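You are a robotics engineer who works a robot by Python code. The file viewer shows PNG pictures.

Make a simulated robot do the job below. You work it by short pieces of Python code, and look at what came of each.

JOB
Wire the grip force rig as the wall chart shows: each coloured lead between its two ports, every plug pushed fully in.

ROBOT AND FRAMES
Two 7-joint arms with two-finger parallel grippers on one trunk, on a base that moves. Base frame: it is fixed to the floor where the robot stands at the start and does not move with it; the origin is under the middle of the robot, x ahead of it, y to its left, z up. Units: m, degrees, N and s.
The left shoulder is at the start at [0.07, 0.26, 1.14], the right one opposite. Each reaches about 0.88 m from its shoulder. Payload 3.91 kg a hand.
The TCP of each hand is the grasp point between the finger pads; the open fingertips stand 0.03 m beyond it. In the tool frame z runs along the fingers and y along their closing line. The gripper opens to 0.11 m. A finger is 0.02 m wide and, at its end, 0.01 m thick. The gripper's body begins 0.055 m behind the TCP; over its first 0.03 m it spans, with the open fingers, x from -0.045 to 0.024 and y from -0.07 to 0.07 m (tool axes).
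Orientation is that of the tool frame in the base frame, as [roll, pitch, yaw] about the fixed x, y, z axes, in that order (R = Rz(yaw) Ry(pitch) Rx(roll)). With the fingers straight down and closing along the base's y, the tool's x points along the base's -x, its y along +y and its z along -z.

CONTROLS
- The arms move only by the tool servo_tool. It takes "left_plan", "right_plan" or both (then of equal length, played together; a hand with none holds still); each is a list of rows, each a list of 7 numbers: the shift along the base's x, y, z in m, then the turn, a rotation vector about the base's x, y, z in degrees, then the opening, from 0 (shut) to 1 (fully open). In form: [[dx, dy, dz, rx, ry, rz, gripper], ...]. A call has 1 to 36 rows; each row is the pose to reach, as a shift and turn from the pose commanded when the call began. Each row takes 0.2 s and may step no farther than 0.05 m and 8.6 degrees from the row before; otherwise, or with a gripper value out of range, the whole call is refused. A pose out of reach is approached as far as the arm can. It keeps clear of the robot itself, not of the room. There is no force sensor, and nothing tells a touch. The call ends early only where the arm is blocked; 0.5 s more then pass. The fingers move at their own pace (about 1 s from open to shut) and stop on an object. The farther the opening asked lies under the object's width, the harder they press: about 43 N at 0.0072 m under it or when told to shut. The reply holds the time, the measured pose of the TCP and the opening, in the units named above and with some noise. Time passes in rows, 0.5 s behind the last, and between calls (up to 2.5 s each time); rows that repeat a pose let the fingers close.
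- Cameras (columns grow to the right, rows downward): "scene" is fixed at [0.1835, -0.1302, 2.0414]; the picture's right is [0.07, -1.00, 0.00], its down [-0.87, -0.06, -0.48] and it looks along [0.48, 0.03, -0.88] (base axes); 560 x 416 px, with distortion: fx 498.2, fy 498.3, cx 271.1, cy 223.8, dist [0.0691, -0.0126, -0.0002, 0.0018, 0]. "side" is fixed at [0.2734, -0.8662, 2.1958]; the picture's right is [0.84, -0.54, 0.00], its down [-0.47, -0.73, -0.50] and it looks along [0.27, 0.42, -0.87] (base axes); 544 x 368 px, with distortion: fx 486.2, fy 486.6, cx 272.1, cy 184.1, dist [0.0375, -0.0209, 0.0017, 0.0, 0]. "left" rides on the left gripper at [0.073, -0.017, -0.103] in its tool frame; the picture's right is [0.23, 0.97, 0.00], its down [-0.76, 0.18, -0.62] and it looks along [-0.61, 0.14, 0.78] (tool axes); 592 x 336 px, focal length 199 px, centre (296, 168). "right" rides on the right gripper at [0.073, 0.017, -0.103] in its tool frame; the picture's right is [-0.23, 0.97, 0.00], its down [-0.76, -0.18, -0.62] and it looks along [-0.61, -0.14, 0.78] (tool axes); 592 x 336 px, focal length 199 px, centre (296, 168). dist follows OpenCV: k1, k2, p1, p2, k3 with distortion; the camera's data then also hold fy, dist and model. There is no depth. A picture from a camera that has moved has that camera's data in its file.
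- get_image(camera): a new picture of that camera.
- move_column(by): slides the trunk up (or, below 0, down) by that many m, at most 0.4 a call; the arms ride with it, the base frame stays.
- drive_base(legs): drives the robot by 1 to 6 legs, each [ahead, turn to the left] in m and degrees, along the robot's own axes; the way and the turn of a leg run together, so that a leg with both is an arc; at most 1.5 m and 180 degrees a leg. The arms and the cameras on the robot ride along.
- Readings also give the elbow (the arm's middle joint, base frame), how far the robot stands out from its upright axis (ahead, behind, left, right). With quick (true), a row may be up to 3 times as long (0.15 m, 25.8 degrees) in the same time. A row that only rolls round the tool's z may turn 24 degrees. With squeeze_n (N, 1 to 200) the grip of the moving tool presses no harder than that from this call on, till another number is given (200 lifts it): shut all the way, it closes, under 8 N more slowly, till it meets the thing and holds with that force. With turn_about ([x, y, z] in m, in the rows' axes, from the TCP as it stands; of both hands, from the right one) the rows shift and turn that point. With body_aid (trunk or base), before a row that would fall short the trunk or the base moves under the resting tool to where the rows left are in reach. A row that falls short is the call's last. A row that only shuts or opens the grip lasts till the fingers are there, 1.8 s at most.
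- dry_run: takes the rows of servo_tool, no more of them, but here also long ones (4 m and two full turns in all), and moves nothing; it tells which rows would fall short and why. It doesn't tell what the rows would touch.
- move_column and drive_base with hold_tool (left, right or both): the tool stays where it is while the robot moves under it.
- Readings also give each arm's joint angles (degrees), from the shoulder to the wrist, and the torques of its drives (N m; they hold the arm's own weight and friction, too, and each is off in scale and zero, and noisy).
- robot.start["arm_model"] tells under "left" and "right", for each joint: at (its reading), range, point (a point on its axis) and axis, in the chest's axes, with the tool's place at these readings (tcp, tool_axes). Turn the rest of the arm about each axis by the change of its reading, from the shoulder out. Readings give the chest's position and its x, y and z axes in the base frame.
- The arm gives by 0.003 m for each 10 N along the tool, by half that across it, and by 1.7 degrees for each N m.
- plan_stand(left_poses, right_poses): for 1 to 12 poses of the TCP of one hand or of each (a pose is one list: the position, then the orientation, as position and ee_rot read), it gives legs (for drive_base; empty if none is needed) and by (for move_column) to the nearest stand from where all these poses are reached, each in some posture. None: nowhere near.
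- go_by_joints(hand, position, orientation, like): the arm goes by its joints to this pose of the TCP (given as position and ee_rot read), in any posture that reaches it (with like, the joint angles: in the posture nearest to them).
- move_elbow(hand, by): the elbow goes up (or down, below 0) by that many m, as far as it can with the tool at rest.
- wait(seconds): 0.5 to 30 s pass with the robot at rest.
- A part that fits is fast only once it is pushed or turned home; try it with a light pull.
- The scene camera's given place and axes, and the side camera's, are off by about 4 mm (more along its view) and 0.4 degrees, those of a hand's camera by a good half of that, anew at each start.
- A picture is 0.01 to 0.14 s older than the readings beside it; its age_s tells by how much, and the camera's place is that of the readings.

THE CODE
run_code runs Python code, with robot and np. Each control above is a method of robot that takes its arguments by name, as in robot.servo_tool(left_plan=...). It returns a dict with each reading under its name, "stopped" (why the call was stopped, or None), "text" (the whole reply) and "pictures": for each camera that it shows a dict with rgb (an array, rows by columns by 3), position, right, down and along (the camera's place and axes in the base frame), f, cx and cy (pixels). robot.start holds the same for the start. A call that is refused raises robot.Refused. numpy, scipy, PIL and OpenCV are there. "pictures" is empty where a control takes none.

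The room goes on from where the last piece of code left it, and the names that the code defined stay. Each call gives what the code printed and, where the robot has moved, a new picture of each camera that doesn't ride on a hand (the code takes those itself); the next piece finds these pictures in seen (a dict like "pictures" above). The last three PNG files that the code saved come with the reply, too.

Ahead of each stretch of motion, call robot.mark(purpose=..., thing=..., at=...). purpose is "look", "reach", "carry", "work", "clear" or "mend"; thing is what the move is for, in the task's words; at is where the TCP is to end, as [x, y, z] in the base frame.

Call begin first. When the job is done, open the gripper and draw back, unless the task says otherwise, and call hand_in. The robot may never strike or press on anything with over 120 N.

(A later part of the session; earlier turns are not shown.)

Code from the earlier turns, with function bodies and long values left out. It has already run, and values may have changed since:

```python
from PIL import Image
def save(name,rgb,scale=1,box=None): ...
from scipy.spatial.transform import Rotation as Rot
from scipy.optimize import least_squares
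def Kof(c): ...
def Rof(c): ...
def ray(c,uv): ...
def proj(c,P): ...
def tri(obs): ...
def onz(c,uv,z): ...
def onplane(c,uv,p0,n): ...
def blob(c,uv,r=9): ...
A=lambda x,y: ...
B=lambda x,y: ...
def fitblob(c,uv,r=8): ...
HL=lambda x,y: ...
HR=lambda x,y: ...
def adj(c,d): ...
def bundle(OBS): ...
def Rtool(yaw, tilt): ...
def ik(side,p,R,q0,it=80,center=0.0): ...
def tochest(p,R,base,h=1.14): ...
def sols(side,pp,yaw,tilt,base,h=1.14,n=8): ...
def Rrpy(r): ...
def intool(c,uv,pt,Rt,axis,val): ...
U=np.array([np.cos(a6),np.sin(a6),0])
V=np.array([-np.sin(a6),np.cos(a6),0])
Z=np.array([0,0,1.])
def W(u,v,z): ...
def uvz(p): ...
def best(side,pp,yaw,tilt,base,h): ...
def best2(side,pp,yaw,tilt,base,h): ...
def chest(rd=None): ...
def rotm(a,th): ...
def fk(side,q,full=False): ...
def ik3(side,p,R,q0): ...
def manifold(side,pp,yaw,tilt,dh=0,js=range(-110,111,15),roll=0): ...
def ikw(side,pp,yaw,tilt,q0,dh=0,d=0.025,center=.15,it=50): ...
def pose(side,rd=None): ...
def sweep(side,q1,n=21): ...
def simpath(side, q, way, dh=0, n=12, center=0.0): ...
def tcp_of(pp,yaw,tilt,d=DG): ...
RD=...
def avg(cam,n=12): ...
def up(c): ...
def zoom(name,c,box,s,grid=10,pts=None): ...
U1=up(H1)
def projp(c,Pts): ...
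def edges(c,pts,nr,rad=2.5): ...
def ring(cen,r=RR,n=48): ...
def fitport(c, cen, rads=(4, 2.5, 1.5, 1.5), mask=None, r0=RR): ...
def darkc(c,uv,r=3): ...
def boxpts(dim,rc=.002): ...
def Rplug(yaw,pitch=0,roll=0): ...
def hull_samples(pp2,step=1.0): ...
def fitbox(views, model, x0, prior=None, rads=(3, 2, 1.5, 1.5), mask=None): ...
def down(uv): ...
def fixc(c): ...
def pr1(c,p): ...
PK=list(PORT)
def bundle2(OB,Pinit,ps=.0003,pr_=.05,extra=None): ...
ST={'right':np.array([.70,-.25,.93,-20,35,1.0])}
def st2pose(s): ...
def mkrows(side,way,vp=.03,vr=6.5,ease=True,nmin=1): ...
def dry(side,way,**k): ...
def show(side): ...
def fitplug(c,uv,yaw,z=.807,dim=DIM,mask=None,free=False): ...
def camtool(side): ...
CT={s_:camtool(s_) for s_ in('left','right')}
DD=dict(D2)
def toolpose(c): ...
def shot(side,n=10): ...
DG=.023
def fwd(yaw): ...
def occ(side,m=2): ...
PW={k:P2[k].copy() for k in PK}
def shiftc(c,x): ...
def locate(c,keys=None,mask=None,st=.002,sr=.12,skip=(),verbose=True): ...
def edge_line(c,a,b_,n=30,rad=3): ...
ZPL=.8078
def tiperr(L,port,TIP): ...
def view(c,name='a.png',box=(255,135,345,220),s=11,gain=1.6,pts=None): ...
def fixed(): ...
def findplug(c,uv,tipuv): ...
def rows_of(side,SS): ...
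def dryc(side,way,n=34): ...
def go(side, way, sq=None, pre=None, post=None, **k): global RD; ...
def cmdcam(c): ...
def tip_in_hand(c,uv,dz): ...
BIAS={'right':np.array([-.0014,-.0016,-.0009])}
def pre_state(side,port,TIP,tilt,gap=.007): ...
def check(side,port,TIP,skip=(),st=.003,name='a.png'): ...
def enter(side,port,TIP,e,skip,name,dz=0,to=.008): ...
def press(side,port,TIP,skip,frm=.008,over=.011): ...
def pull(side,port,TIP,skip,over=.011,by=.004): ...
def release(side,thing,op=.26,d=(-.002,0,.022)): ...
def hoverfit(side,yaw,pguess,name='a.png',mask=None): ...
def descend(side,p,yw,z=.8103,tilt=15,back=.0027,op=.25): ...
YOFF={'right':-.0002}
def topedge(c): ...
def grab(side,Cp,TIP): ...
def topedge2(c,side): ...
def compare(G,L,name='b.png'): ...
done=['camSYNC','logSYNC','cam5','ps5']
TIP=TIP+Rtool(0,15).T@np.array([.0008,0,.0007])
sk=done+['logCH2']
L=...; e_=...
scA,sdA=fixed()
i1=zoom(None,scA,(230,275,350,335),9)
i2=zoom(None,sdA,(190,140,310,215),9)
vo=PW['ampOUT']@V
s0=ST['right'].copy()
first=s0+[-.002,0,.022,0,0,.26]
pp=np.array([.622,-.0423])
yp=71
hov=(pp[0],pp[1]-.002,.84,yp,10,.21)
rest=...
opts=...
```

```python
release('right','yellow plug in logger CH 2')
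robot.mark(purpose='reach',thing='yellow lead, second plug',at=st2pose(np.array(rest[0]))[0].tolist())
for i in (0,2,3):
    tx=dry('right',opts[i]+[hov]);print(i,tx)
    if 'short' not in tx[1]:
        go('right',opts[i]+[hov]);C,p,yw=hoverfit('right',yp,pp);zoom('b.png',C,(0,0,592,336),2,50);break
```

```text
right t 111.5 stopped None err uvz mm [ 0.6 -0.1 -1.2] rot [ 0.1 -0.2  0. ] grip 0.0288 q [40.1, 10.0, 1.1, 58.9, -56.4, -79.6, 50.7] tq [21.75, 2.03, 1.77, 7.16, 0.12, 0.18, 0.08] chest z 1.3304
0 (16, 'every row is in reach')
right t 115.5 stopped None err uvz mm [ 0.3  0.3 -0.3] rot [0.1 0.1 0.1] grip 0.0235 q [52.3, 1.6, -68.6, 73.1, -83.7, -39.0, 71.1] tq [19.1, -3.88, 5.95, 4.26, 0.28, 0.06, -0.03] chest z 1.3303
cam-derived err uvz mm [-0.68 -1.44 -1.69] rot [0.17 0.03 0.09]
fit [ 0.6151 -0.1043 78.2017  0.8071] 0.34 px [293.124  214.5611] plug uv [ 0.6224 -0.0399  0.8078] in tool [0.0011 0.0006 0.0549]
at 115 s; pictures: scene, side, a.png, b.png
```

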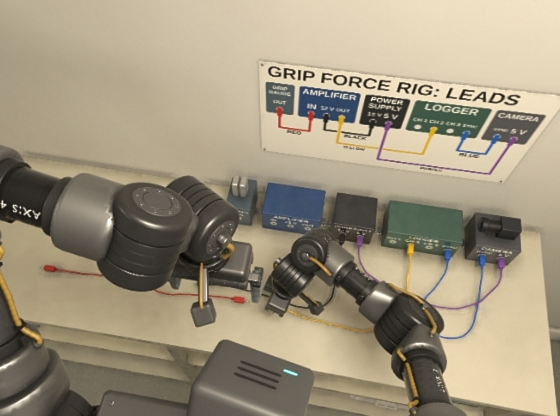

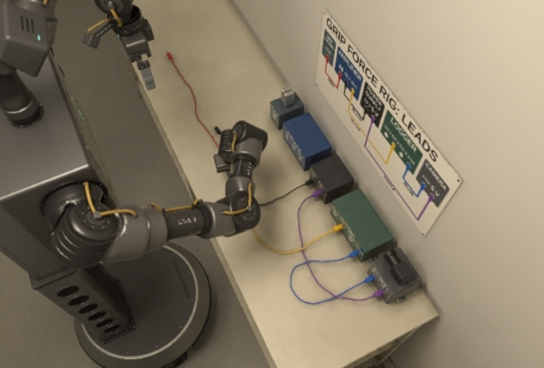

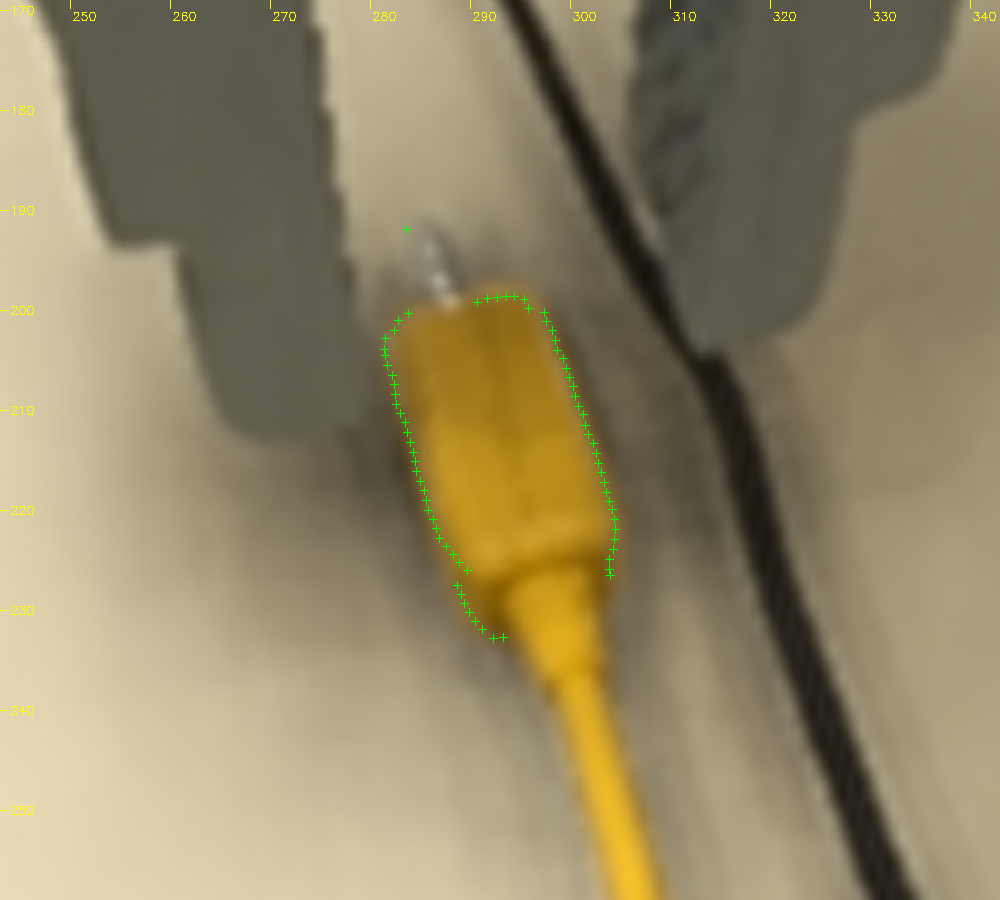

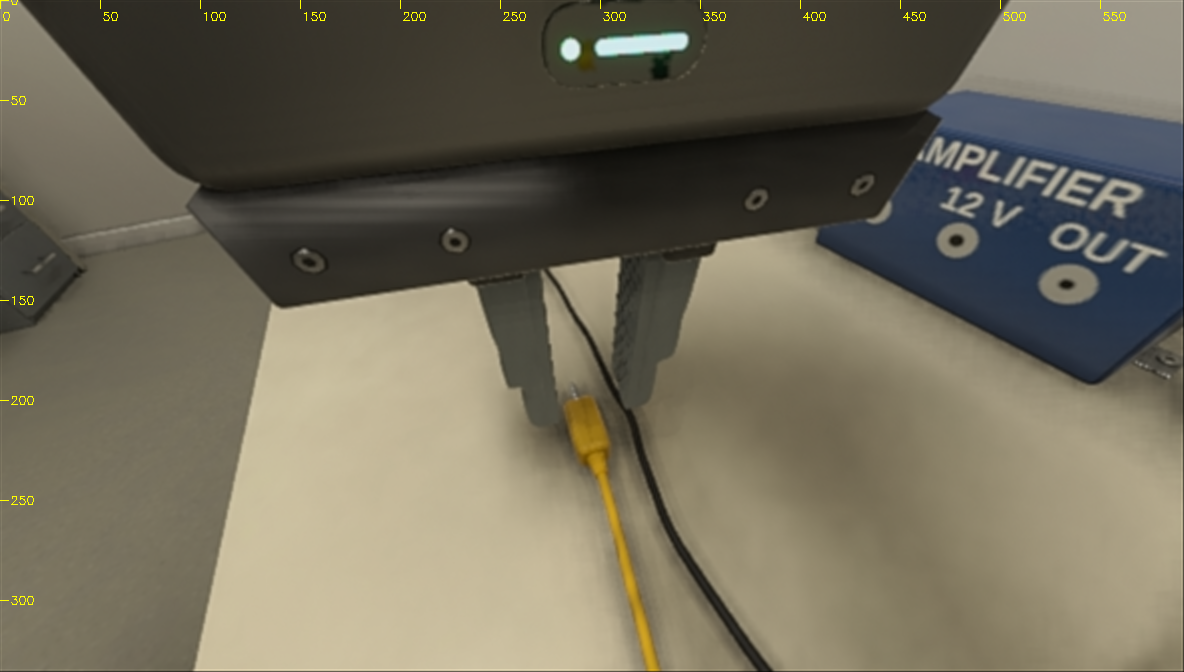

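```python
t_=onz(C,(285.6,191.5),ZPL+.001);r_=onz(C,(300.3,235.5),ZPL)
yw=np.degrees(np.arctan2(*(t_-r_)[1::-1]));print(yw,uvz(t_),uvz(r_));f_=fwd(yw);l_=np.cross(Z,f_)
p=t_-.0268*f_;p[2]=ZPL;print(uvz(p))
for uv in [(309,198),(314.5,207),(317.5,215),(320,223),(322.5,231)]:
    q_=onz(C,uv,.8035)-p;print('along',round(q_@f_*1000,1),'left',round(q_@l_*1000,1))
```

```text
74.3566424870405 [ 0.627  -0.0136  0.8088] [ 0.6191 -0.0601  0.8078]
[ 0.6225 -0.04    0.8078]
along 16.5 left -20.0
along 5.0 left -21.3
along -3.9 left -20.9
along -12.1 left -20.0
along -19.7 left -19.2
at 115 s; pictures: none, as the robot has not moved
```

```python
Cp,TIP=descend('right',p+.0005*l_,74.3,z=.8115,tilt=10,op=.18,back=.003)
if abs(TIP[0]+.0283)<.002:
    G,TIP=grab('right',Cp,TIP)
    sp=pre_state('right','ampOUT',TIP,10,gap=.007)+[0,-.0012,.0004,0,0,0]
    way=[(.628,-.044,.842,70,10,0),(.70,-.055,.868,42,10,0),(.78,-.082,.86,5,10,0),sp]
    tx=dryc('right',way+[sp+[.032,0,0,0,0,0]]);print(tx,sp)
    if 'short' not in tx and RD['right_grip_width']>.011:
        robot.mark(purpose='carry',thing='yellow lead to amplifier OUT',at=st2pose(sp)[0].tolist())
        go('right',way);L,e_=check('right','ampOUT',TIP,skip=done);compare(G,L);zoom('c.png',L,(0,100,592,336),2,50,pts=L['E'])
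        print('pin tip px predicted',projp(L,L['tp']+L['tR']@TIP+.001*Z))
```

```text
right t 116.7 stopped None err uvz mm [0.9 1.2 1. ] rot [-0.1  0.1  0.1] grip 0.0204 q [54.7, 1.9, -78.5, 69.7, -74.3, -32.7, 65.8] tq [18.44, -3.41, 5.93, 2.91, 0.38, 0.1, 0.0] chest z 1.3312
cam-derived err uvz mm [-1.1   0.13 -0.39] rot [-0.12  0.02  0.06]
fit [ 0.6149 -0.1038 80.1533  0.8064] 0.3 px [292.5323 194.0051] plug uv [ 0.6219 -0.0401  0.8078] in tool [-0.0023  0.      0.0265]
dz est mm -0.03
centre in tool [-0.0026 -0.0001  0.0272] virtual tip [-0.0292 -0.0001  0.0319]
right t 117.6 stopped None err uvz mm [1.3 1.1 0.9] rot [-0.2 -0.3  0. ] grip 0.013 q [54.7, 2.0, -78.5, 70.0, -74.2, -33.1, 66.0] tq [17.38, -3.46, 5.04, 3.55, 0.02, 0.26, 0.08] chest z 1.3311
cam-derived err uvz mm [ 0.69 -0.38 -0.84] rot [-0.17 -0.3   0.04]
shift on closing px 0.15 grip 0.013
every row is in reach [ 0.8049 -0.0919  0.8451 -6.     10.      0.    ]
right t 121.3 stopped None err uvz mm [-1.  -2.2 -0.4] rot [ 0.1 -0.   0.1] grip 0.013 q [65.9, -13.9, -59.4, 12.1, -57.0, -39.7, 94.1] tq [24.23, -4.06, 1.86, 3.89, 0.15, 0.14, 0.05] chest z 1.3289
cam-derived err uvz mm [-1.02 -0.35 -1.23] rot [0.1  0.04 0.07]
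locate: shift uvz mm [-0.72 -0.1  -0.54] rot [-0.13 -0.02 -0.12] {'ampIN': (60, 0.11), 'gOUT': (60, 0.12), 'amp12': (60, 0.13), 'ampOUT': (18, 0.1)}
tip - port uvz mm [-7.33 -0.49 -0.41]  hand - cmd [-1.72 -0.85 -1.69]
pin tip px predicted [[286.0275 170.0894]]
at 121 s; pictures: scene, side, a.png, b.png, c.png
```

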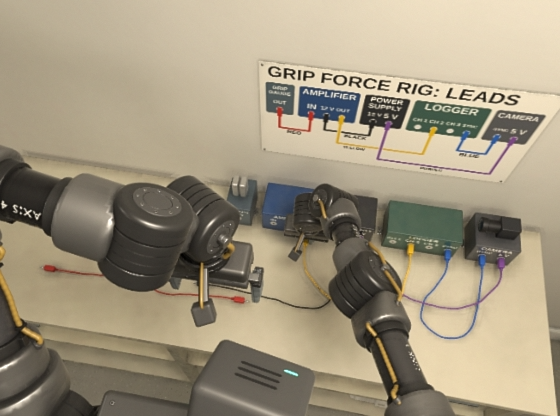

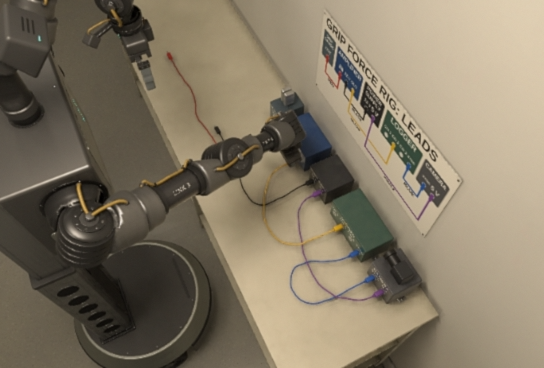

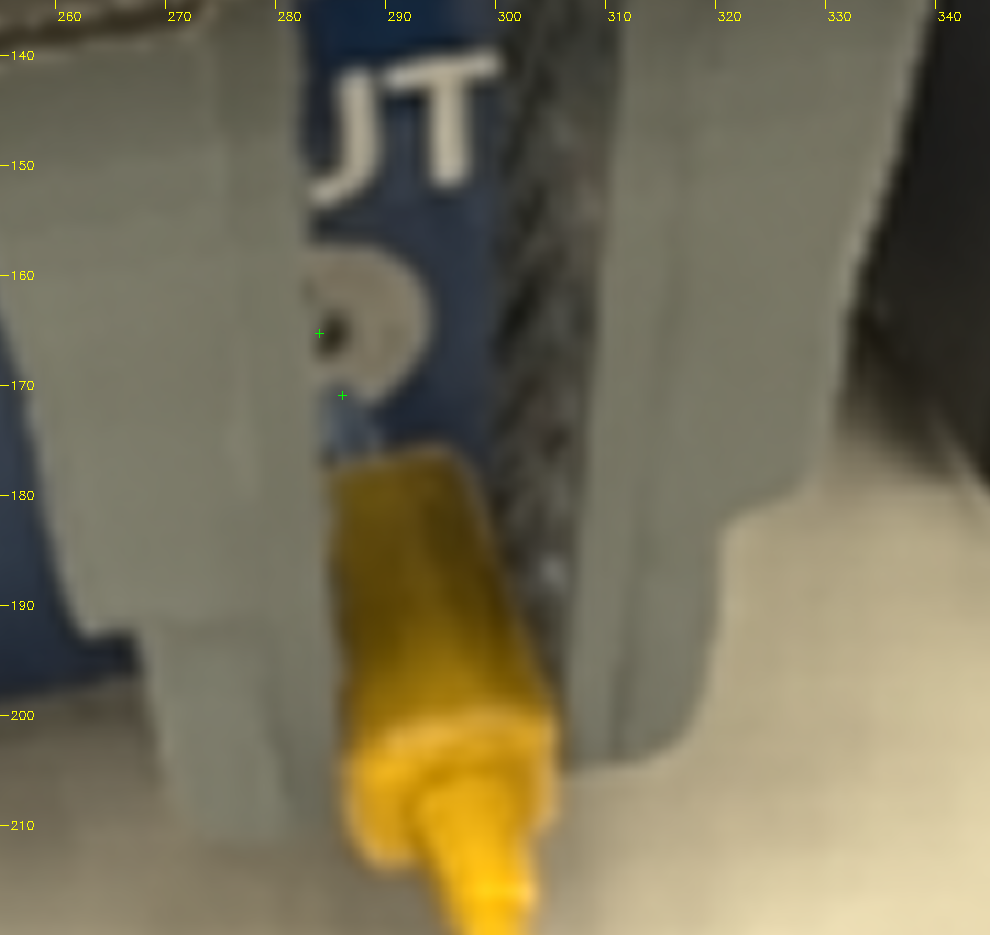

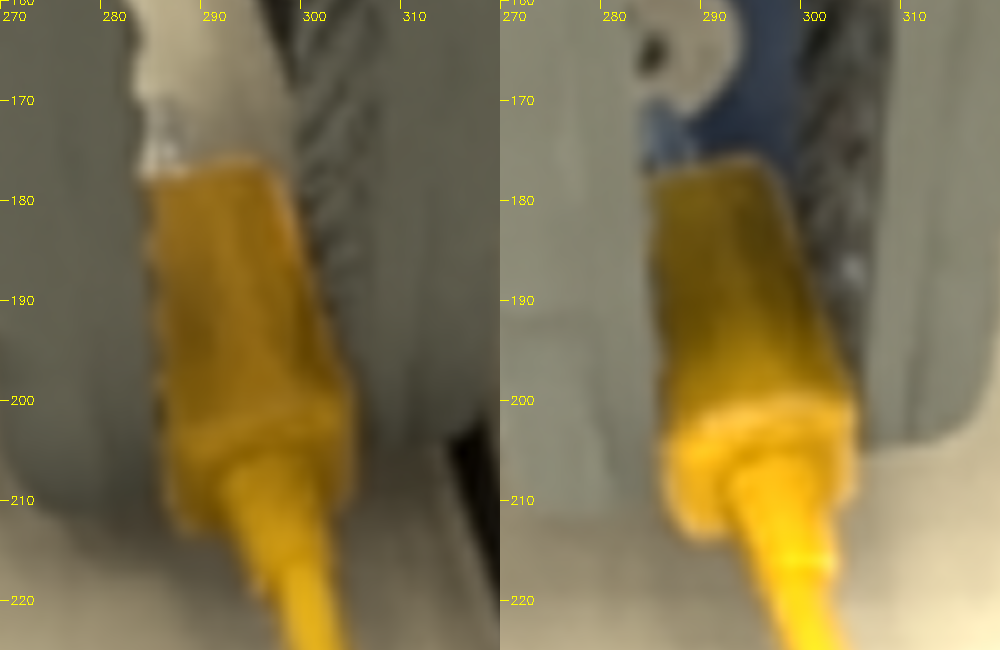

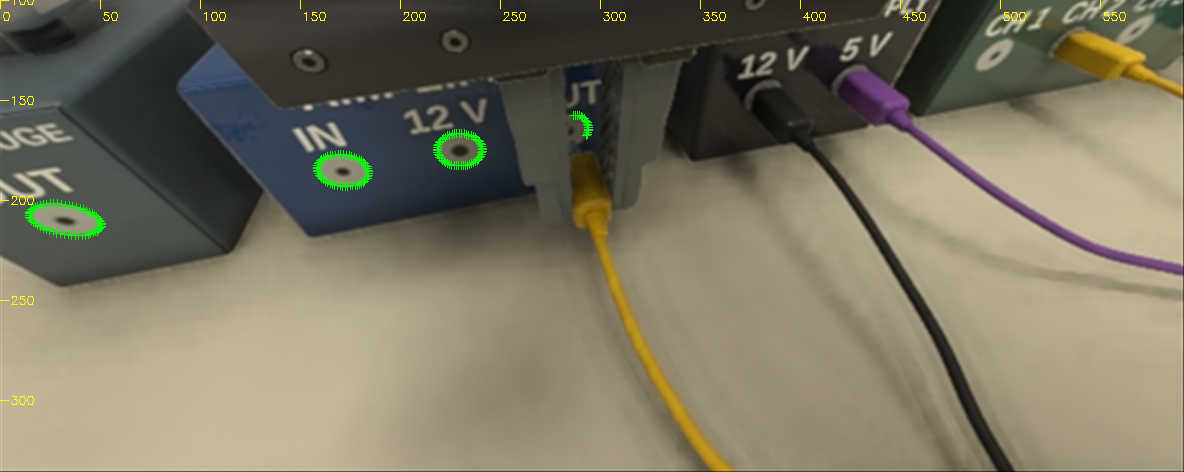

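```python
robot.mark(purpose='carry',thing='yellow lead to amplifier OUT',at=st2pose(ST['right'])[0].tolist())
RD=robot.move_column(by=-0.05,hold_tool='right');show('right');print(RD['stopped'],RD['left_position'])
L,e_=check('right','ampOUT',TIP,skip=done)
print(dry('right',[ST['right']+[.033,0,0,0,0,0]],vp=.005,ease=False))
```

```text
right t 122.8 stopped None err uvz mm [ 0.4 -0.7 -0.6] rot [ 0.1 -0.   0.1] grip 0.013 q [68.2, -9.7, -59.6, 24.8, -69.4, -42.5, 107.4] tq [24.18, -3.63, 2.99, 3.55, 0.32, 0.03, -0.02] chest z 1.2816
None [0.4517, -0.0269, 1.3152]
cam-derived err uvz mm [-0.36 -0.96 -0.75] rot [0.15 0.04 0.1 ]
locate: shift uvz mm [-0.76  0.38 -0.42] rot [-0.16 -0.01 -0.11] {'ampIN': (60, 0.12), 'gOUT': (60, 0.13), 'amp12': (60, 0.13), 'ampOUT': (17, 0.11)}
tip - port uvz mm [-6.72 -0.63  0.2 ]  hand - cmd [-1.1  -1.01 -1.08]
(7, 'every row is in reach')
at 123 s; pictures: scene, side, a.png
```

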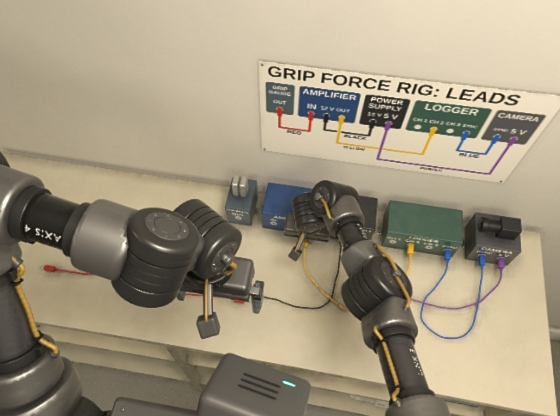

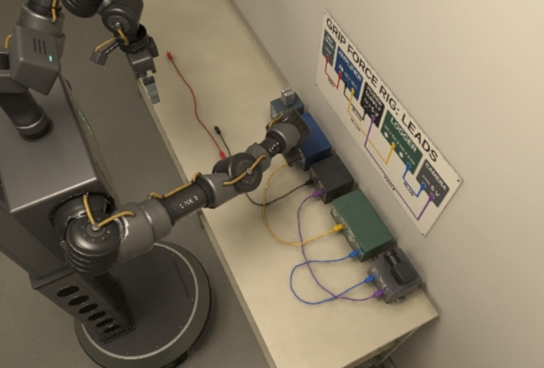

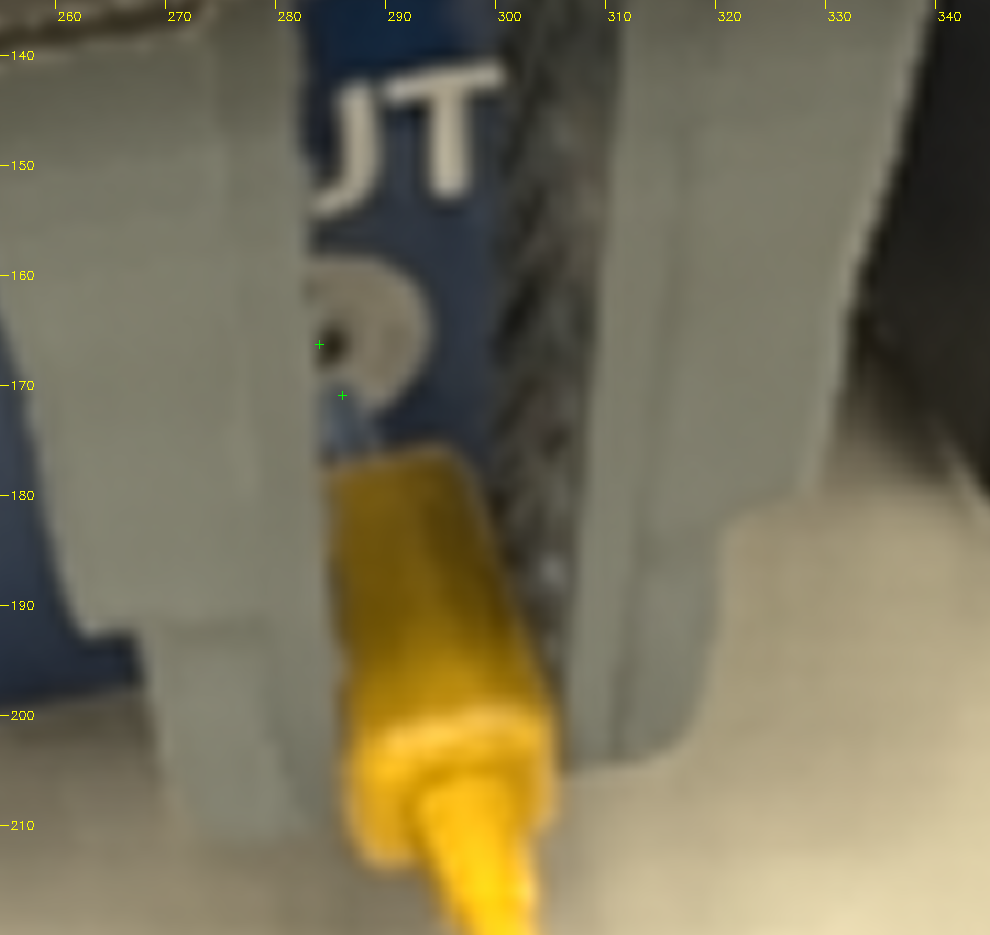

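```python
sk=done+['ampOUT']
L,e_=enter('right','ampOUT',TIP,e_,sk,'yellow plug into amplifier OUT',to=.008,dz=0)
if e_[0]>.0042:
    L,e_=press('right','ampOUT',TIP,sk,frm=.008,over=.010)
    if e_ is not None and e_[0]>.0122: L,e_=pull('right','ampOUT',TIP,sk,over=.010)
```

```text
right t 124.1 stopped None err uvz mm [-1.3 -0.9 -0.4] rot [0.  0.3 0.3] grip 0.013 q [70.6, -14.0, -54.9, 11.5, -62.1, -42.8, 94.8] tq [26.34, -2.65, 2.2, 4.29, 1.32, 0.02, -0.03] chest z 1.28
cam-derived err uvz mm [-1.47  0.1   0.02] rot [0.12 0.2  0.24]
locate: shift uvz mm [-0.7  -0.58 -1.43] rot [-0.15 -0.01 -0.15] {'ampIN': (60, 0.16), 'gOUT': (47, 0.1), 'amp12': (60, 0.14)}
tip - port uvz mm [ 6.86  0.12 -0.34]  hand - cmd [-2.17 -0.94 -1.33]
right t 125.4 stopped None err uvz mm [-10.1  -1.   -0.7] rot [-0.1  1.2  0.3] grip 0.013 q [69.8, -15.3, -39.1, 6.6, -50.3, -54.1, 76.7] tq [33.42, 1.05, 0.47, 9.47, 4.92, 1.68, -0.03] chest z 1.2802
cam-derived err uvz mm [-10.09  -0.68  -0.46] rot [-0.13  1.13  0.24]
locate: shift uvz mm [-1.06  0.18 -0.45] rot [-0.1  -0.03 -0.06] {'ampIN': (60, 0.15), 'gOUT': (37, 0.1), 'amp12': (60, 0.12)}
tip - port uvz mm [12.92  0.23 -0.35]  hand - cmd [-11.1   -0.75  -0.82]
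right t 126.4 stopped None err uvz mm [ 3.  -0.3 -1. ] rot [-0.1 -0.3 -0. ] grip 0.013 q [66.8, -11.7, -44.1, 18.8, -59.5, -54.5, 89.8] tq [21.78, -5.32, 2.45, 4.79, -1.21, 0.14, 0.02] chest z 1.2804
cam-derived err uvz mm [ 4.29 -0.44 -0.72] rot [ 0.08 -0.41 -0.17]
locate: shift uvz mm [-2.31  0.08 -0.8 ] rot [-0.27  0.01  0.04] {'ampIN': (60, 0.12), 'gOUT': (37, 0.1), 'amp12': (60, 0.11)}
tip - port uvz mm [12.74  0.16 -0.06]  hand - cmd [ 2.03 -0.72 -1.41]
at 126 s; pictures: scene, side, a.png, b.png
```

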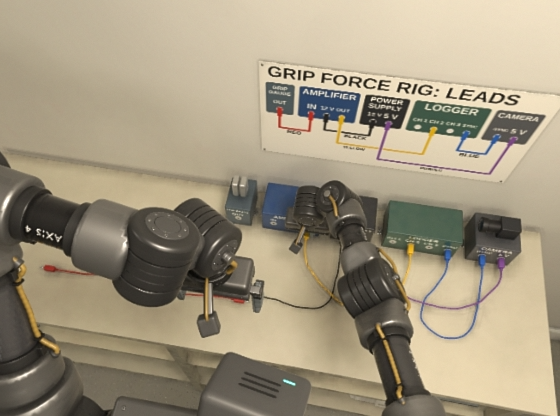

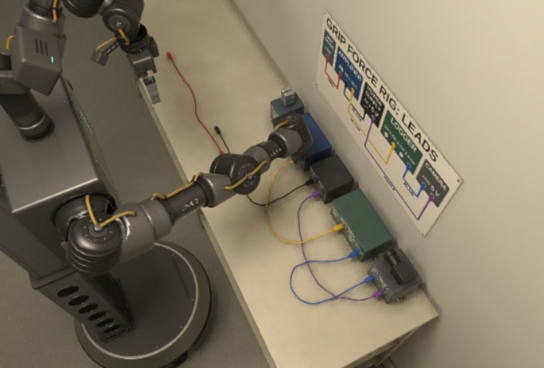

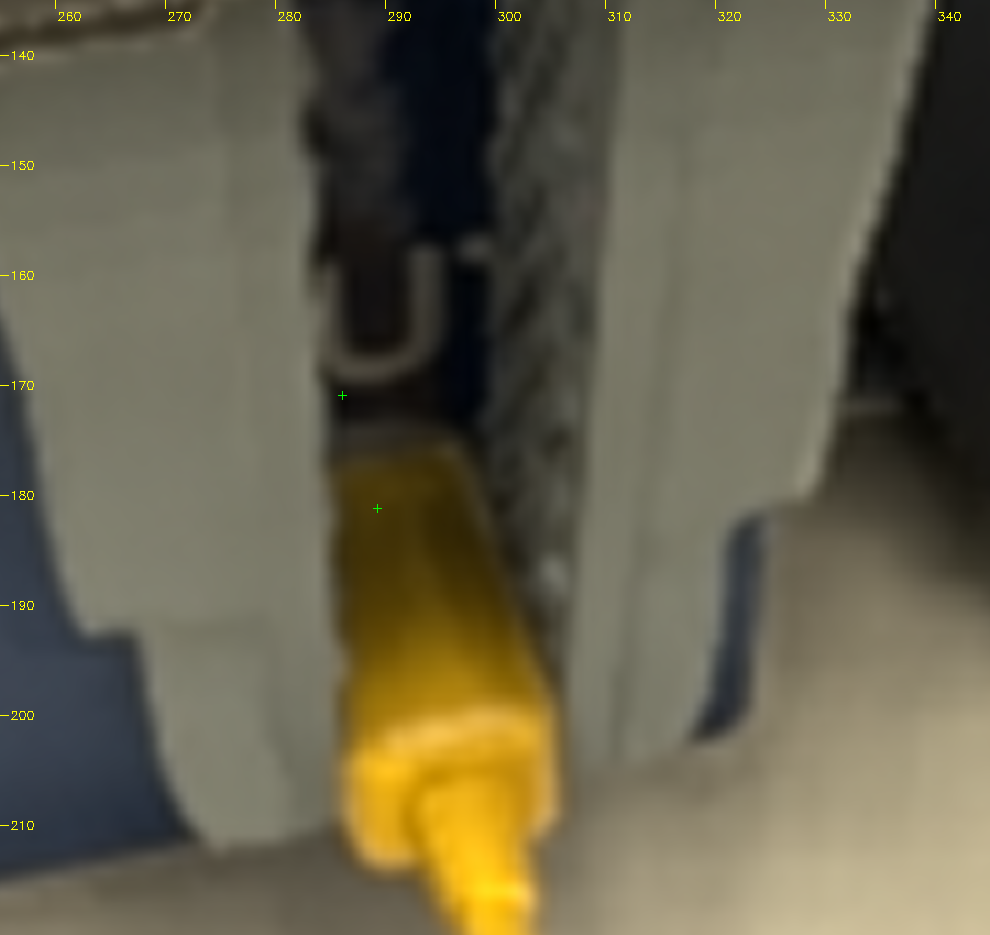

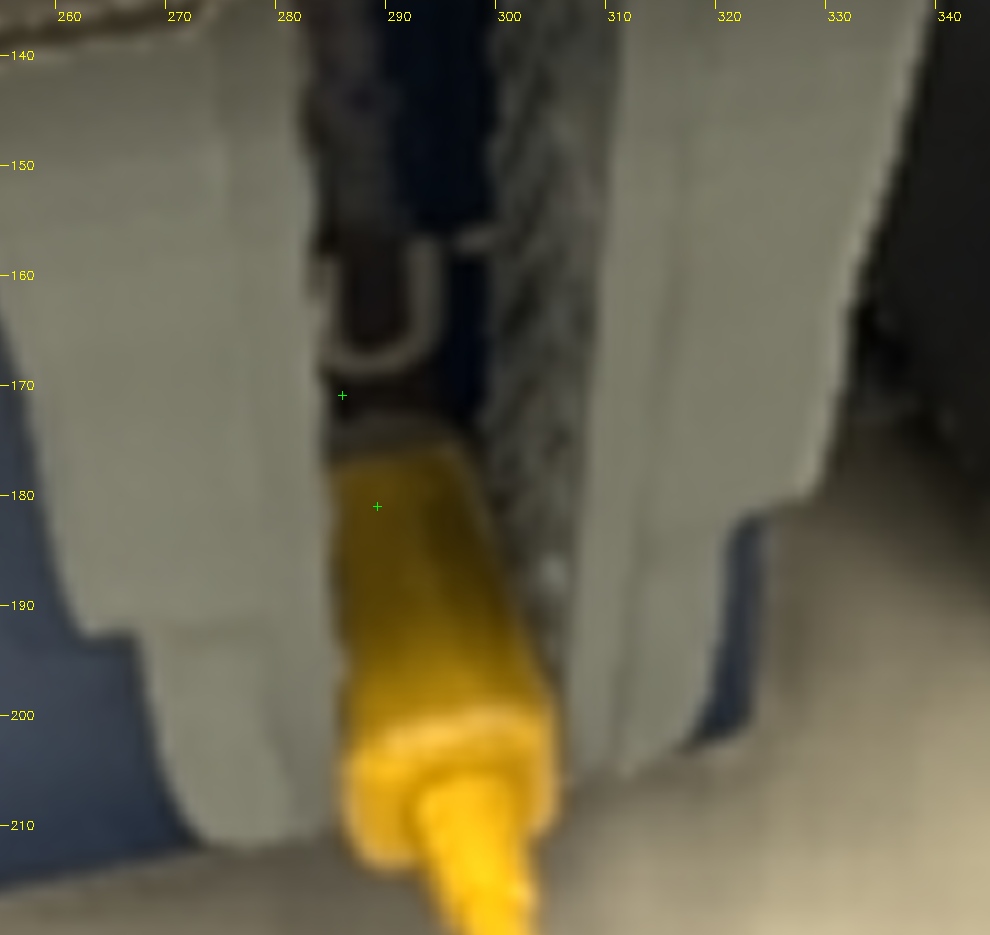

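```python
done.append('ampOUT')
release('right','yellow plug in amplifier OUT',op=.24)
park=(.66,-.40,.94,0,32,.5)
way=[(.79,-.13,.89,-5,15,.3),park]
tx=dry('right',way,vp=.04);print(tx)
if 'short' not in tx[1]:
    robot.mark(purpose='clear',thing='yellow lead',at=st2pose(np.array(park))[0].tolist())
    go('right',way,vp=.04);V1=shot('right');zoom('b.png',V1,(0,80,592,336),2,50)
scA,sdA=fixed();zoom('a.png',sdA,(150,40,330,260),5)
print(findplug(sdA,(217.5,130.5),(215,126)),findplug(sdA,(222.2,155),(225.5,160.5)),findplug(sdA,(169.2,56),(167,50.5)))
```

```text
right t 127.9 stopped None err uvz mm [ 0.1 -1.2 -0.3] rot [-0.2  0.1 -0.1] grip 0.0269 q [67.8, -10.8, -43.1, 22.3, -66.4, -56.6, 96.1] tq [25.41, -3.66, 2.72, 4.98, 0.3, 0.06, -0.02] chest z 1.2792
(11, 'every row is in reach')
right t 131.0 stopped None err uvz mm [ 0.4 -1.8  0.5] rot [-0.   0.1  0. ] grip 0.055 q [78.3, 59.8, -94.0, 124.7, -60.5, -38.8, 138.4] tq [14.2, 1.61, 7.52, 0.74, 0.66, -0.37, 0.04] chest z 1.2762
cam-derived err uvz mm [ 0.78 -1.3  -0.76] rot [-0.05 -0.05 -0.02]
(array([0.6472, 0.1571, 0.8078]), np.float64(83.5452430765925)) (array([0.6209, 0.0529, 0.8078]), np.float64(-93.09124800673045)) (array([0.6209, 0.5608, 0.8078]), np.float64(79.31125267982384))
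at 131 s; pictures: scene, side, b.png, a.png
```

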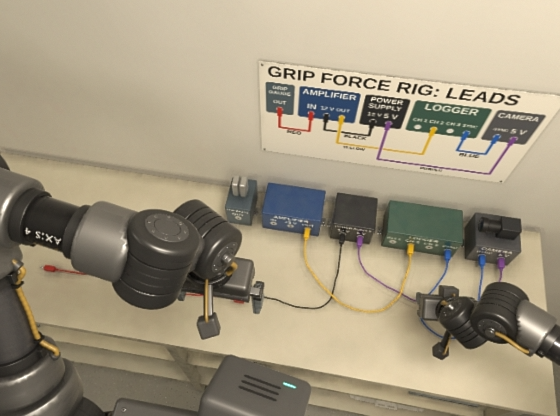

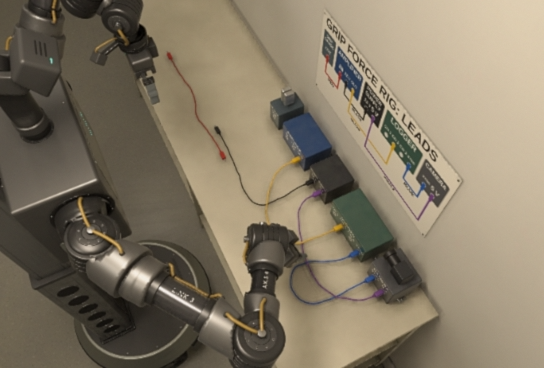

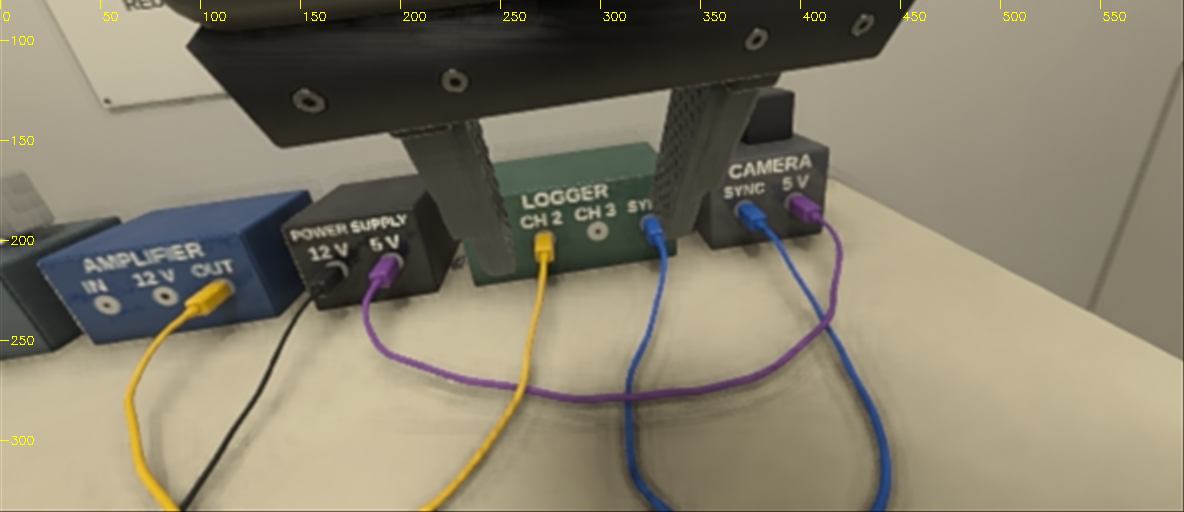

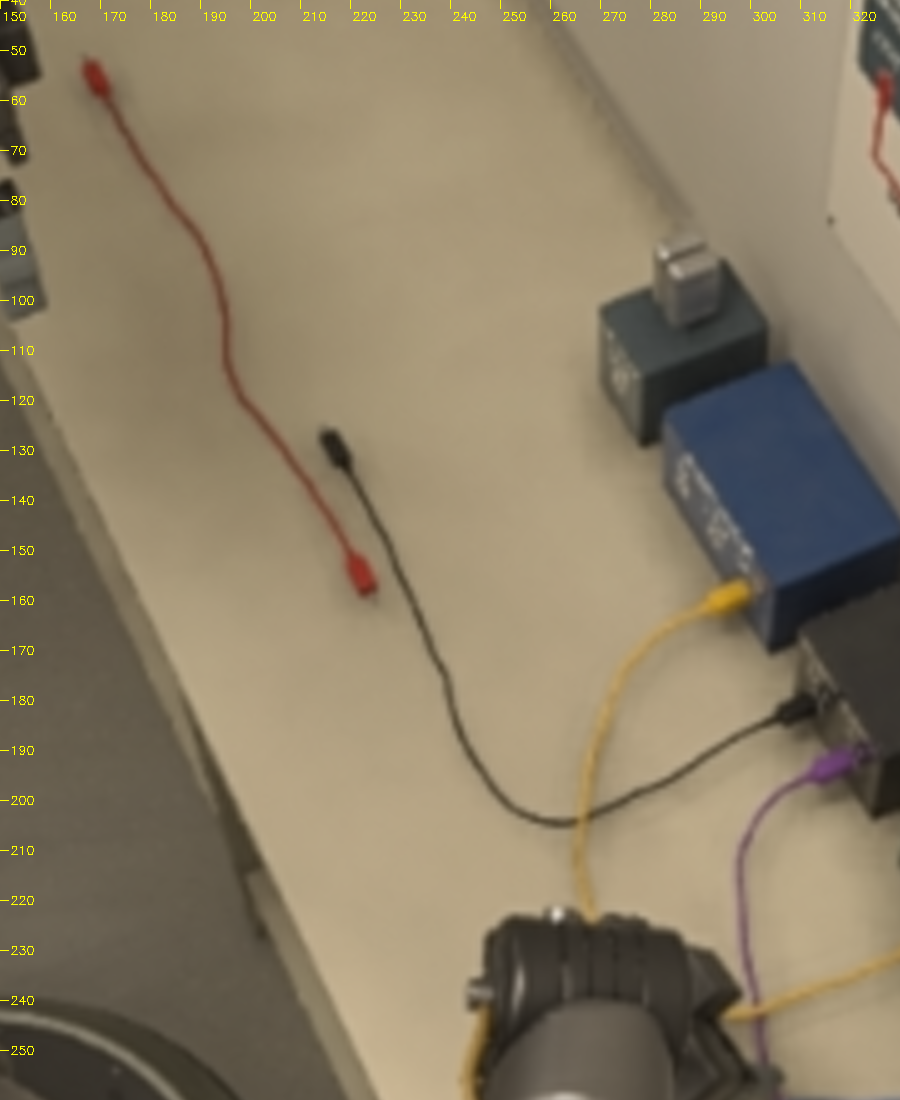

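```python
h0=RD['chest position'][2]
for h in (1.34,1.36):
    dh=h-h0;print(h)
    for pp_,yaw,tilt,q0 in [((.647,.155,.81),84,15,[25,5,-25,85,0,-100,105]),((.647,.155,.84),84,15,[25,5,-25,85,0,-100,105]),((.647,.155,.84),84,18,[25,5,-25,85,0,-100,105]),
        ((.84,-.043,.843),-6,15,[45,-8,-25,45,-35,-70,65]),((.84,-.043,.843),-6,18,[45,-8,-25,45,-35,-70,65]),((.84,.004,.843),-6,15,[45,-8,-25,45,-35,-70,65]),((.84,.004,.843),-6,15,[65,5,-80,45,-55,-20,95]),
        ((.621,.053,.84),-95,15,[60,25,-90,85,-60,-15,55]),((.64,.47,.81),84,15,[15,20,0,80,0,-95,85]),((.84,.102,.843),-6,15,[40,5,-5,55,-40,-75,45])]:
        q,e,m=ikw('left',pp_,yaw,tilt,q0,dh,d=.023,center=.05);print('  ',pp_,yaw,tilt,np.round(q),round(e,3),round(m))
dh=1.35-h0
RDsave=dict(RD);RD=dict(RD);RD['chest position']=list(np.array(RD['chest position'])+[0,0,dh])
for pp_,yaw,tilt in [((.69,.12,.93),8,35),((.68,.14,.92),15,33),((.70,.10,.93),8,35)]:
    q,e,m=ikw('left',pp_,yaw,tilt,[30,0,-25,90,-40,-90,80],center=.05,d=.023);print(pp_,np.round(q),round(e,3),round(m),[float(x) for x in sweep('left',q)])
RD=RDsave
```

```text
1.34
   (0.647, 0.155, 0.81) 84 15 [  19.    8.  -28.   87.    6. -106.  109.] 0.0 9
   (0.647, 0.155, 0.84) 84 15 [  19.    8.  -26.   91.    3. -111.  109.] 0.0 4
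   (0.647, 0.155, 0.84) 84 18 [  20.    9.  -30.   90.    3. -112.  112.] 0.0 3
   (0.84, -0.043, 0.843) -6 15 [ 54. -12. -32.  25. -26. -62.  55.] 0.0 11
   (0.84, -0.043, 0.843) -6 18 [ 53. -10. -38.  31. -30. -61.  63.] 0.0 13
   (0.84, 0.004, 0.843) -6 15 [ 52.  -5. -31.  35. -35. -65.  61.] 0.0 18
   (0.84, 0.004, 0.843) -6 15 [ 61.  -6. -51.  23. -49. -47.  83.] 0.0 17
   (0.621, 0.053, 0.84) -95 15 [ 65.  27. -95.  92. -60. -16.  59.] 0.0 24
   (0.64, 0.47, 0.81) 84 15 [ 16.  19.  14.  78.  -3. -93.  75.] 0.0 22
   (0.84, 0.102, 0.843) -6 15 [ 44.   2. -18.  48. -36. -72.  49.] 0.0 25
1.36
   (0.647, 0.155, 0.81) 84 15 [  18.    8.  -29.   83.    7. -103.  108.] 0.0 12
   (0.647, 0.155, 0.84) 84 15 [  19.    8.  -27.   88.    5. -108.  109.] 0.0 7
   (0.647, 0.155, 0.84) 84 18 [  20.    9.  -31.   87.    5. -109.  112.] 0.0 6
   (0.84, -0.043, 0.843) -6 15 [ 54. -15. -27.  19. -12. -59.  41.] 0.0 8
   (0.84, -0.043, 0.843) -6 18 [ 53. -12. -37.  25. -23. -58.  56.] 0.0 11
   (0.84, 0.004, 0.843) -6 15 [ 52.  -7. -33.  29. -30. -61.  57.] 0.0 16
   (0.84, 0.004, 0.843) -6 15 [ 56.  -7. -40.  23. -37. -54.  67.] 0.0 16
   (0.621, 0.053, 0.84) -95 15 [ 62.  26. -94.  89. -59. -17.  56.] 0.0 25
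   (0.64, 0.47, 0.81) 84 15 [ 16.  19.  13.  74.  -3. -89.  76.] 0.0 26
   (0.84, 0.102, 0.843) -6 15 [ 44.   2. -20.  44. -32. -68.  47.] 0.0 25
(0.69, 0.12, 0.93) [ 17.  14. -26. 111. -37. -94.  78.] 0.0 21 [0.264, 0.757, 0.117, 0.949]
(0.68, 0.14, 0.92) [ 16.  15. -26. 110. -33. -97.  79.] 0.0 18 [0.272, 0.763, 0.136, 0.939]
(0.7, 0.1, 0.93) [ 20.  14. -30. 108. -36. -94.  80.] 0.0 21 [0.266, 0.762, 0.097, 0.949]
at 131 s; pictures: none, as the robot has not moved
```

```python
robot.mark(purpose='reach',thing='black lead, second plug',at=st2pose(np.array([.647,.155,.81,84,18,0]))[0].tolist())
RD=robot.move_column(by=0.066);ST['right'][2]+=.066;print(RD['chest position'],RD['right_position'])
sL=np.array([.69,.12,.93,8,35,1.0]);q,e,m=ikw('left',sL[:3],8,35,[30,0,-25,90,-40,-90,80],center=.05,d=DG)
pg,Rg=st2pose(sL)
try:
    RD=robot.go_by_joints(hand='left',position=pg.tolist(),orientation=Rot.from_matrix(Rg).as_euler('xyz',degrees=True).tolist(),like=q.tolist())
    ST['left']=sL;show('left');print(RD['stopped'])
    M1=shot('left',12);zoom('a.png',M1,(0,0,592,336),2,50,pts=projp(M1,[PW[k] for k in PK]))
except robot.Refused as ex: print('refused',ex)
```

```text
[0.1403, -0.0843, 1.3436] [0.602, -0.4683, 1.025]
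left t 138.2 stopped None err uvz mm [ 0.1 -1.1 -0.6] rot [ 0.  -0.  -0.1] grip 0.1098 q [17.0, 13.3, -24.6, 111.0, -37.5, -94.4, 76.4] tq [13.89, 1.39, 3.18, 7.86, 0.67, 0.14, 0.0] chest z 1.3455
None
cam-derived err uvz mm [ 0.76  0.25 -0.99] rot [ 0.05 -0.01 -0.03]
at 138 s; pictures: scene, side, a.png
```

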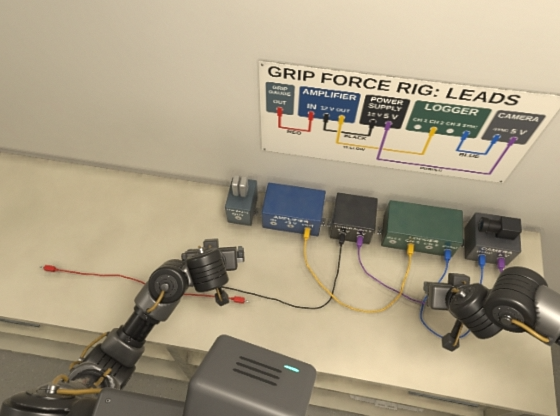

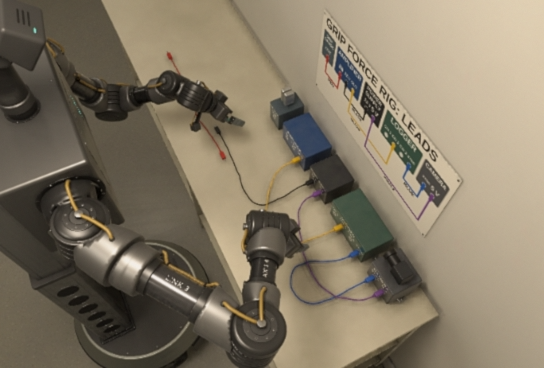

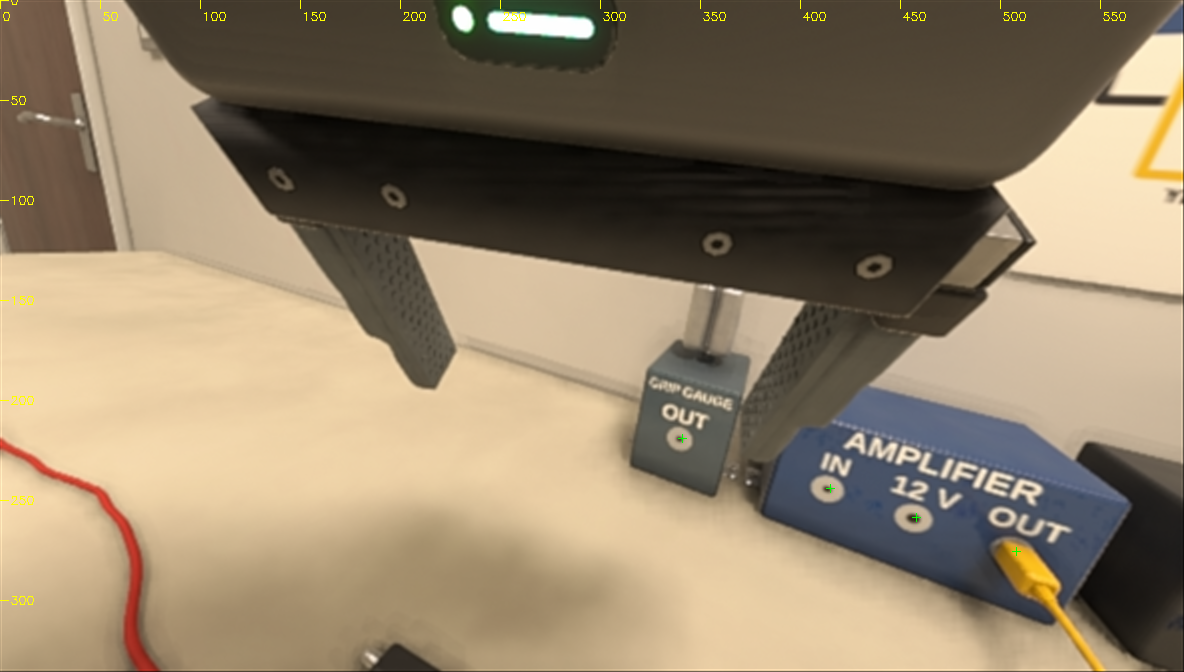

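```python
UM=M1['raw']
sr_=[darkc(U1,uv,2) for uv in [(154.7,131),(227.5,120.7),(378,99.3),(431.3,92.3)]]
sl_=[darkc(UM,uv,2) for uv in [(140.3,89.3),(196.5,98),(358.3,121.7),(437,133.3)]]
print(sr_,sl_)
ctR=adj(CT['right'],DD['right'])
for x_ in (.022,.024,.026): print([onplane(ctR,uv,[x_,0,0],np.array([1.,0,0])) for uv in sr_])
i1=zoom(None,UM,(175,130,245,200),7);i2=zoom(None,UM,(350,180,420,250),7);Image.fromarray(np.hstack([i1,i2])).save('a.png')
PO={}
for k,uv in {'gOUT':(339.5,219),'ampIN':(413.5,244.5),'amp12':(456.5,259)}.items():
    cen=onplane(M1,uv,PW[k],U);a,x,e,E=fitport(M1,cen,rads=(2,1.5,1.5));PO[k]=a;print(k,a,x[2],e,projp(M1,PW[k]))
```

```text
[array([154.7165, 131.0339]), array([227.4226, 120.9394]), array([378.201 ,  99.8855]), array([431.4441,  92.343 ])] [array([139.7423,  89.6851]), array([196.5105,  98.0596]), array([358.3171, 121.9692]), array([436.9694, 133.5392])]
[array([ 0.022 ,  0.0456, -0.0654]), array([ 0.022 ,  0.0248, -0.0654]), array([ 0.022 , -0.0257, -0.0654]), array([ 0.022 , -0.0464, -0.0654])]
[array([ 0.024 ,  0.0444, -0.0669]), array([ 0.024 ,  0.0245, -0.0669]), array([ 0.024 , -0.0241, -0.0668]), array([ 0.024 , -0.0441, -0.0669])]
[array([ 0.026 ,  0.0433, -0.0684]), array([ 0.026 ,  0.0241, -0.0683]), array([ 0.026 , -0.0225, -0.0683]), array([ 0.026 , -0.0417, -0.0683])]
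gOUT [339.5198 219.2331] 0.00933321559481841 0.05545158903307063 [[341.0919 219.0512]]
ampIN [413.3606 244.2833] 0.009334768651536233 0.05867403851867885 [[414.7976 243.9022]]
amp12 [456.3629 258.8728] 0.009278677992311376 0.07832870248130275 [[458.0032 258.4697]]
at 138 s; pictures: a.png
```

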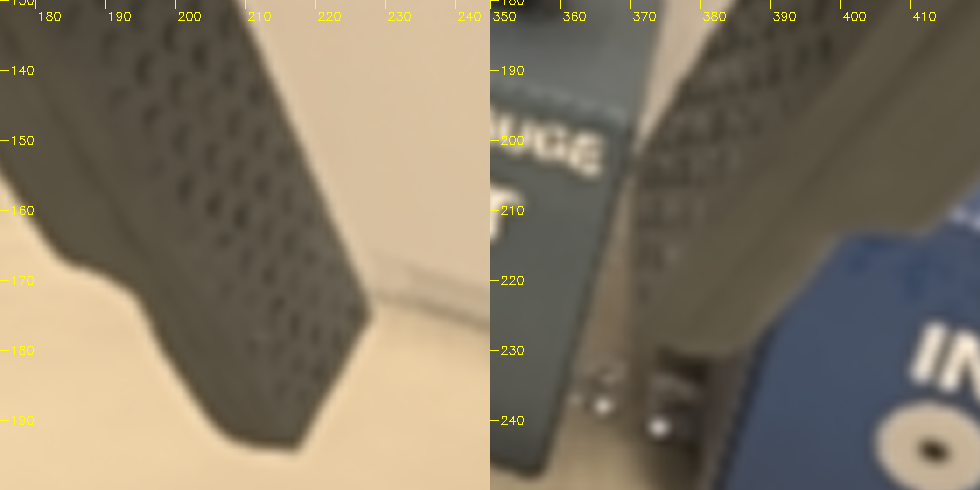

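```python
SC3=[onplane(ctR,uv,[.024,0,0],np.array([1.,0,0])) for uv in sr_]
tips=[((.0094,.0549,.0255),(217.5,194.3)),((-.0086,.0549,.0255),(228.2,175.2)),((.0094,-.0549,.0255),(370,228.3)),((-.0086,-.0549,.0255),(370.3,203.5))]
pc,Rc=st2pose(ST['left'])
def fL(x):
    ct=adj(CT['left'],x[:6]);r=[(projp(ct,p_)[0]-uv)/.25 for p_,uv in zip(SC3,sl_)]+[(projp(ct,p_)[0]-uv)/.6 for p_,uv in tips]
    Rw=Rot.from_rotvec(x[9:12]).as_matrix()@Rc
    r+=[(projp(ct,Rw.T@(PW[k]-pc-x[6:9]))[0]-a)/.15 for k,a in PO.items()]
    r+=[x[:3]/np.radians(.25),x[3:6]/.004,(x[6:9]-[-.0005,-.0005,-.0012])/.001,x[9:12]/np.radians(.1)];return np.concatenate(r)
s=least_squares(fL,np.zeros(12),x_scale=.001);print(np.degrees(s.x[:3]),s.x[3:6],'hand-cmd',uvz(s.x[6:9]),np.degrees(s.x[9:]));print(s.fun.round(1))
DD['left']=s.x[:6];ctL=adj(CT['left'],DD['left']);print(ctL['position'],ctR['position'])
BIAS['left']=np.array([-.0012,0,-.0012]);YOFF['left']=-.0001
pp=np.array([.6472,.1571]);yp=83
hov=(pp[0],pp[1]-.002,.836,yp,18,.24);va=PW['amp12']@V
rest=[(pp[0],pp[1],.81,yp,18,.24),(.652,.152,.834,78,18,0),(.715,.085,.862,45,18,0),(.775,-.015,.862,8,18,0),(.797,va+.001,.852,-5,18,0),(.81,va,.843,-6,18,0),(.84,va,.843,-6,18,0)]
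opts=([(.67,.135,.872,50,24,.4)],[(.68,.135,.865,45,24,.4)],[(.69,.14,.87,60,22,.4)])
for mid in opts: print(dryc('left',mid+[hov]+rest)[:230])
```

```text
[-0.0488 -0.3826  0.2069] [ 0.0006 -0.0011  0.0029] hand-cmd [ 0.0005 -0.0017 -0.002 ] [ 0.0018  0.0041 -0.0245]
[-0.3 -0.3  0.1  0.1  0.2  0.3 -0.4 -0.1 -0.1  0.2 -0.3 -0.1  1.6 -1.2  0.9  0.5  0.9  0.2 -0.5 -0.1 -0.1  0.1 -0.2 -1.5  0.8  0.1 -0.3  0.7  0.8 -1.2 -0.8
  0.   0.  -0.2]
[ 0.0703 -0.017  -0.1014] [ 0.0746  0.0156 -0.1043]
every row is in reach
every row is in reach
every row is in reach
at 138 s; pictures: scene, side
```

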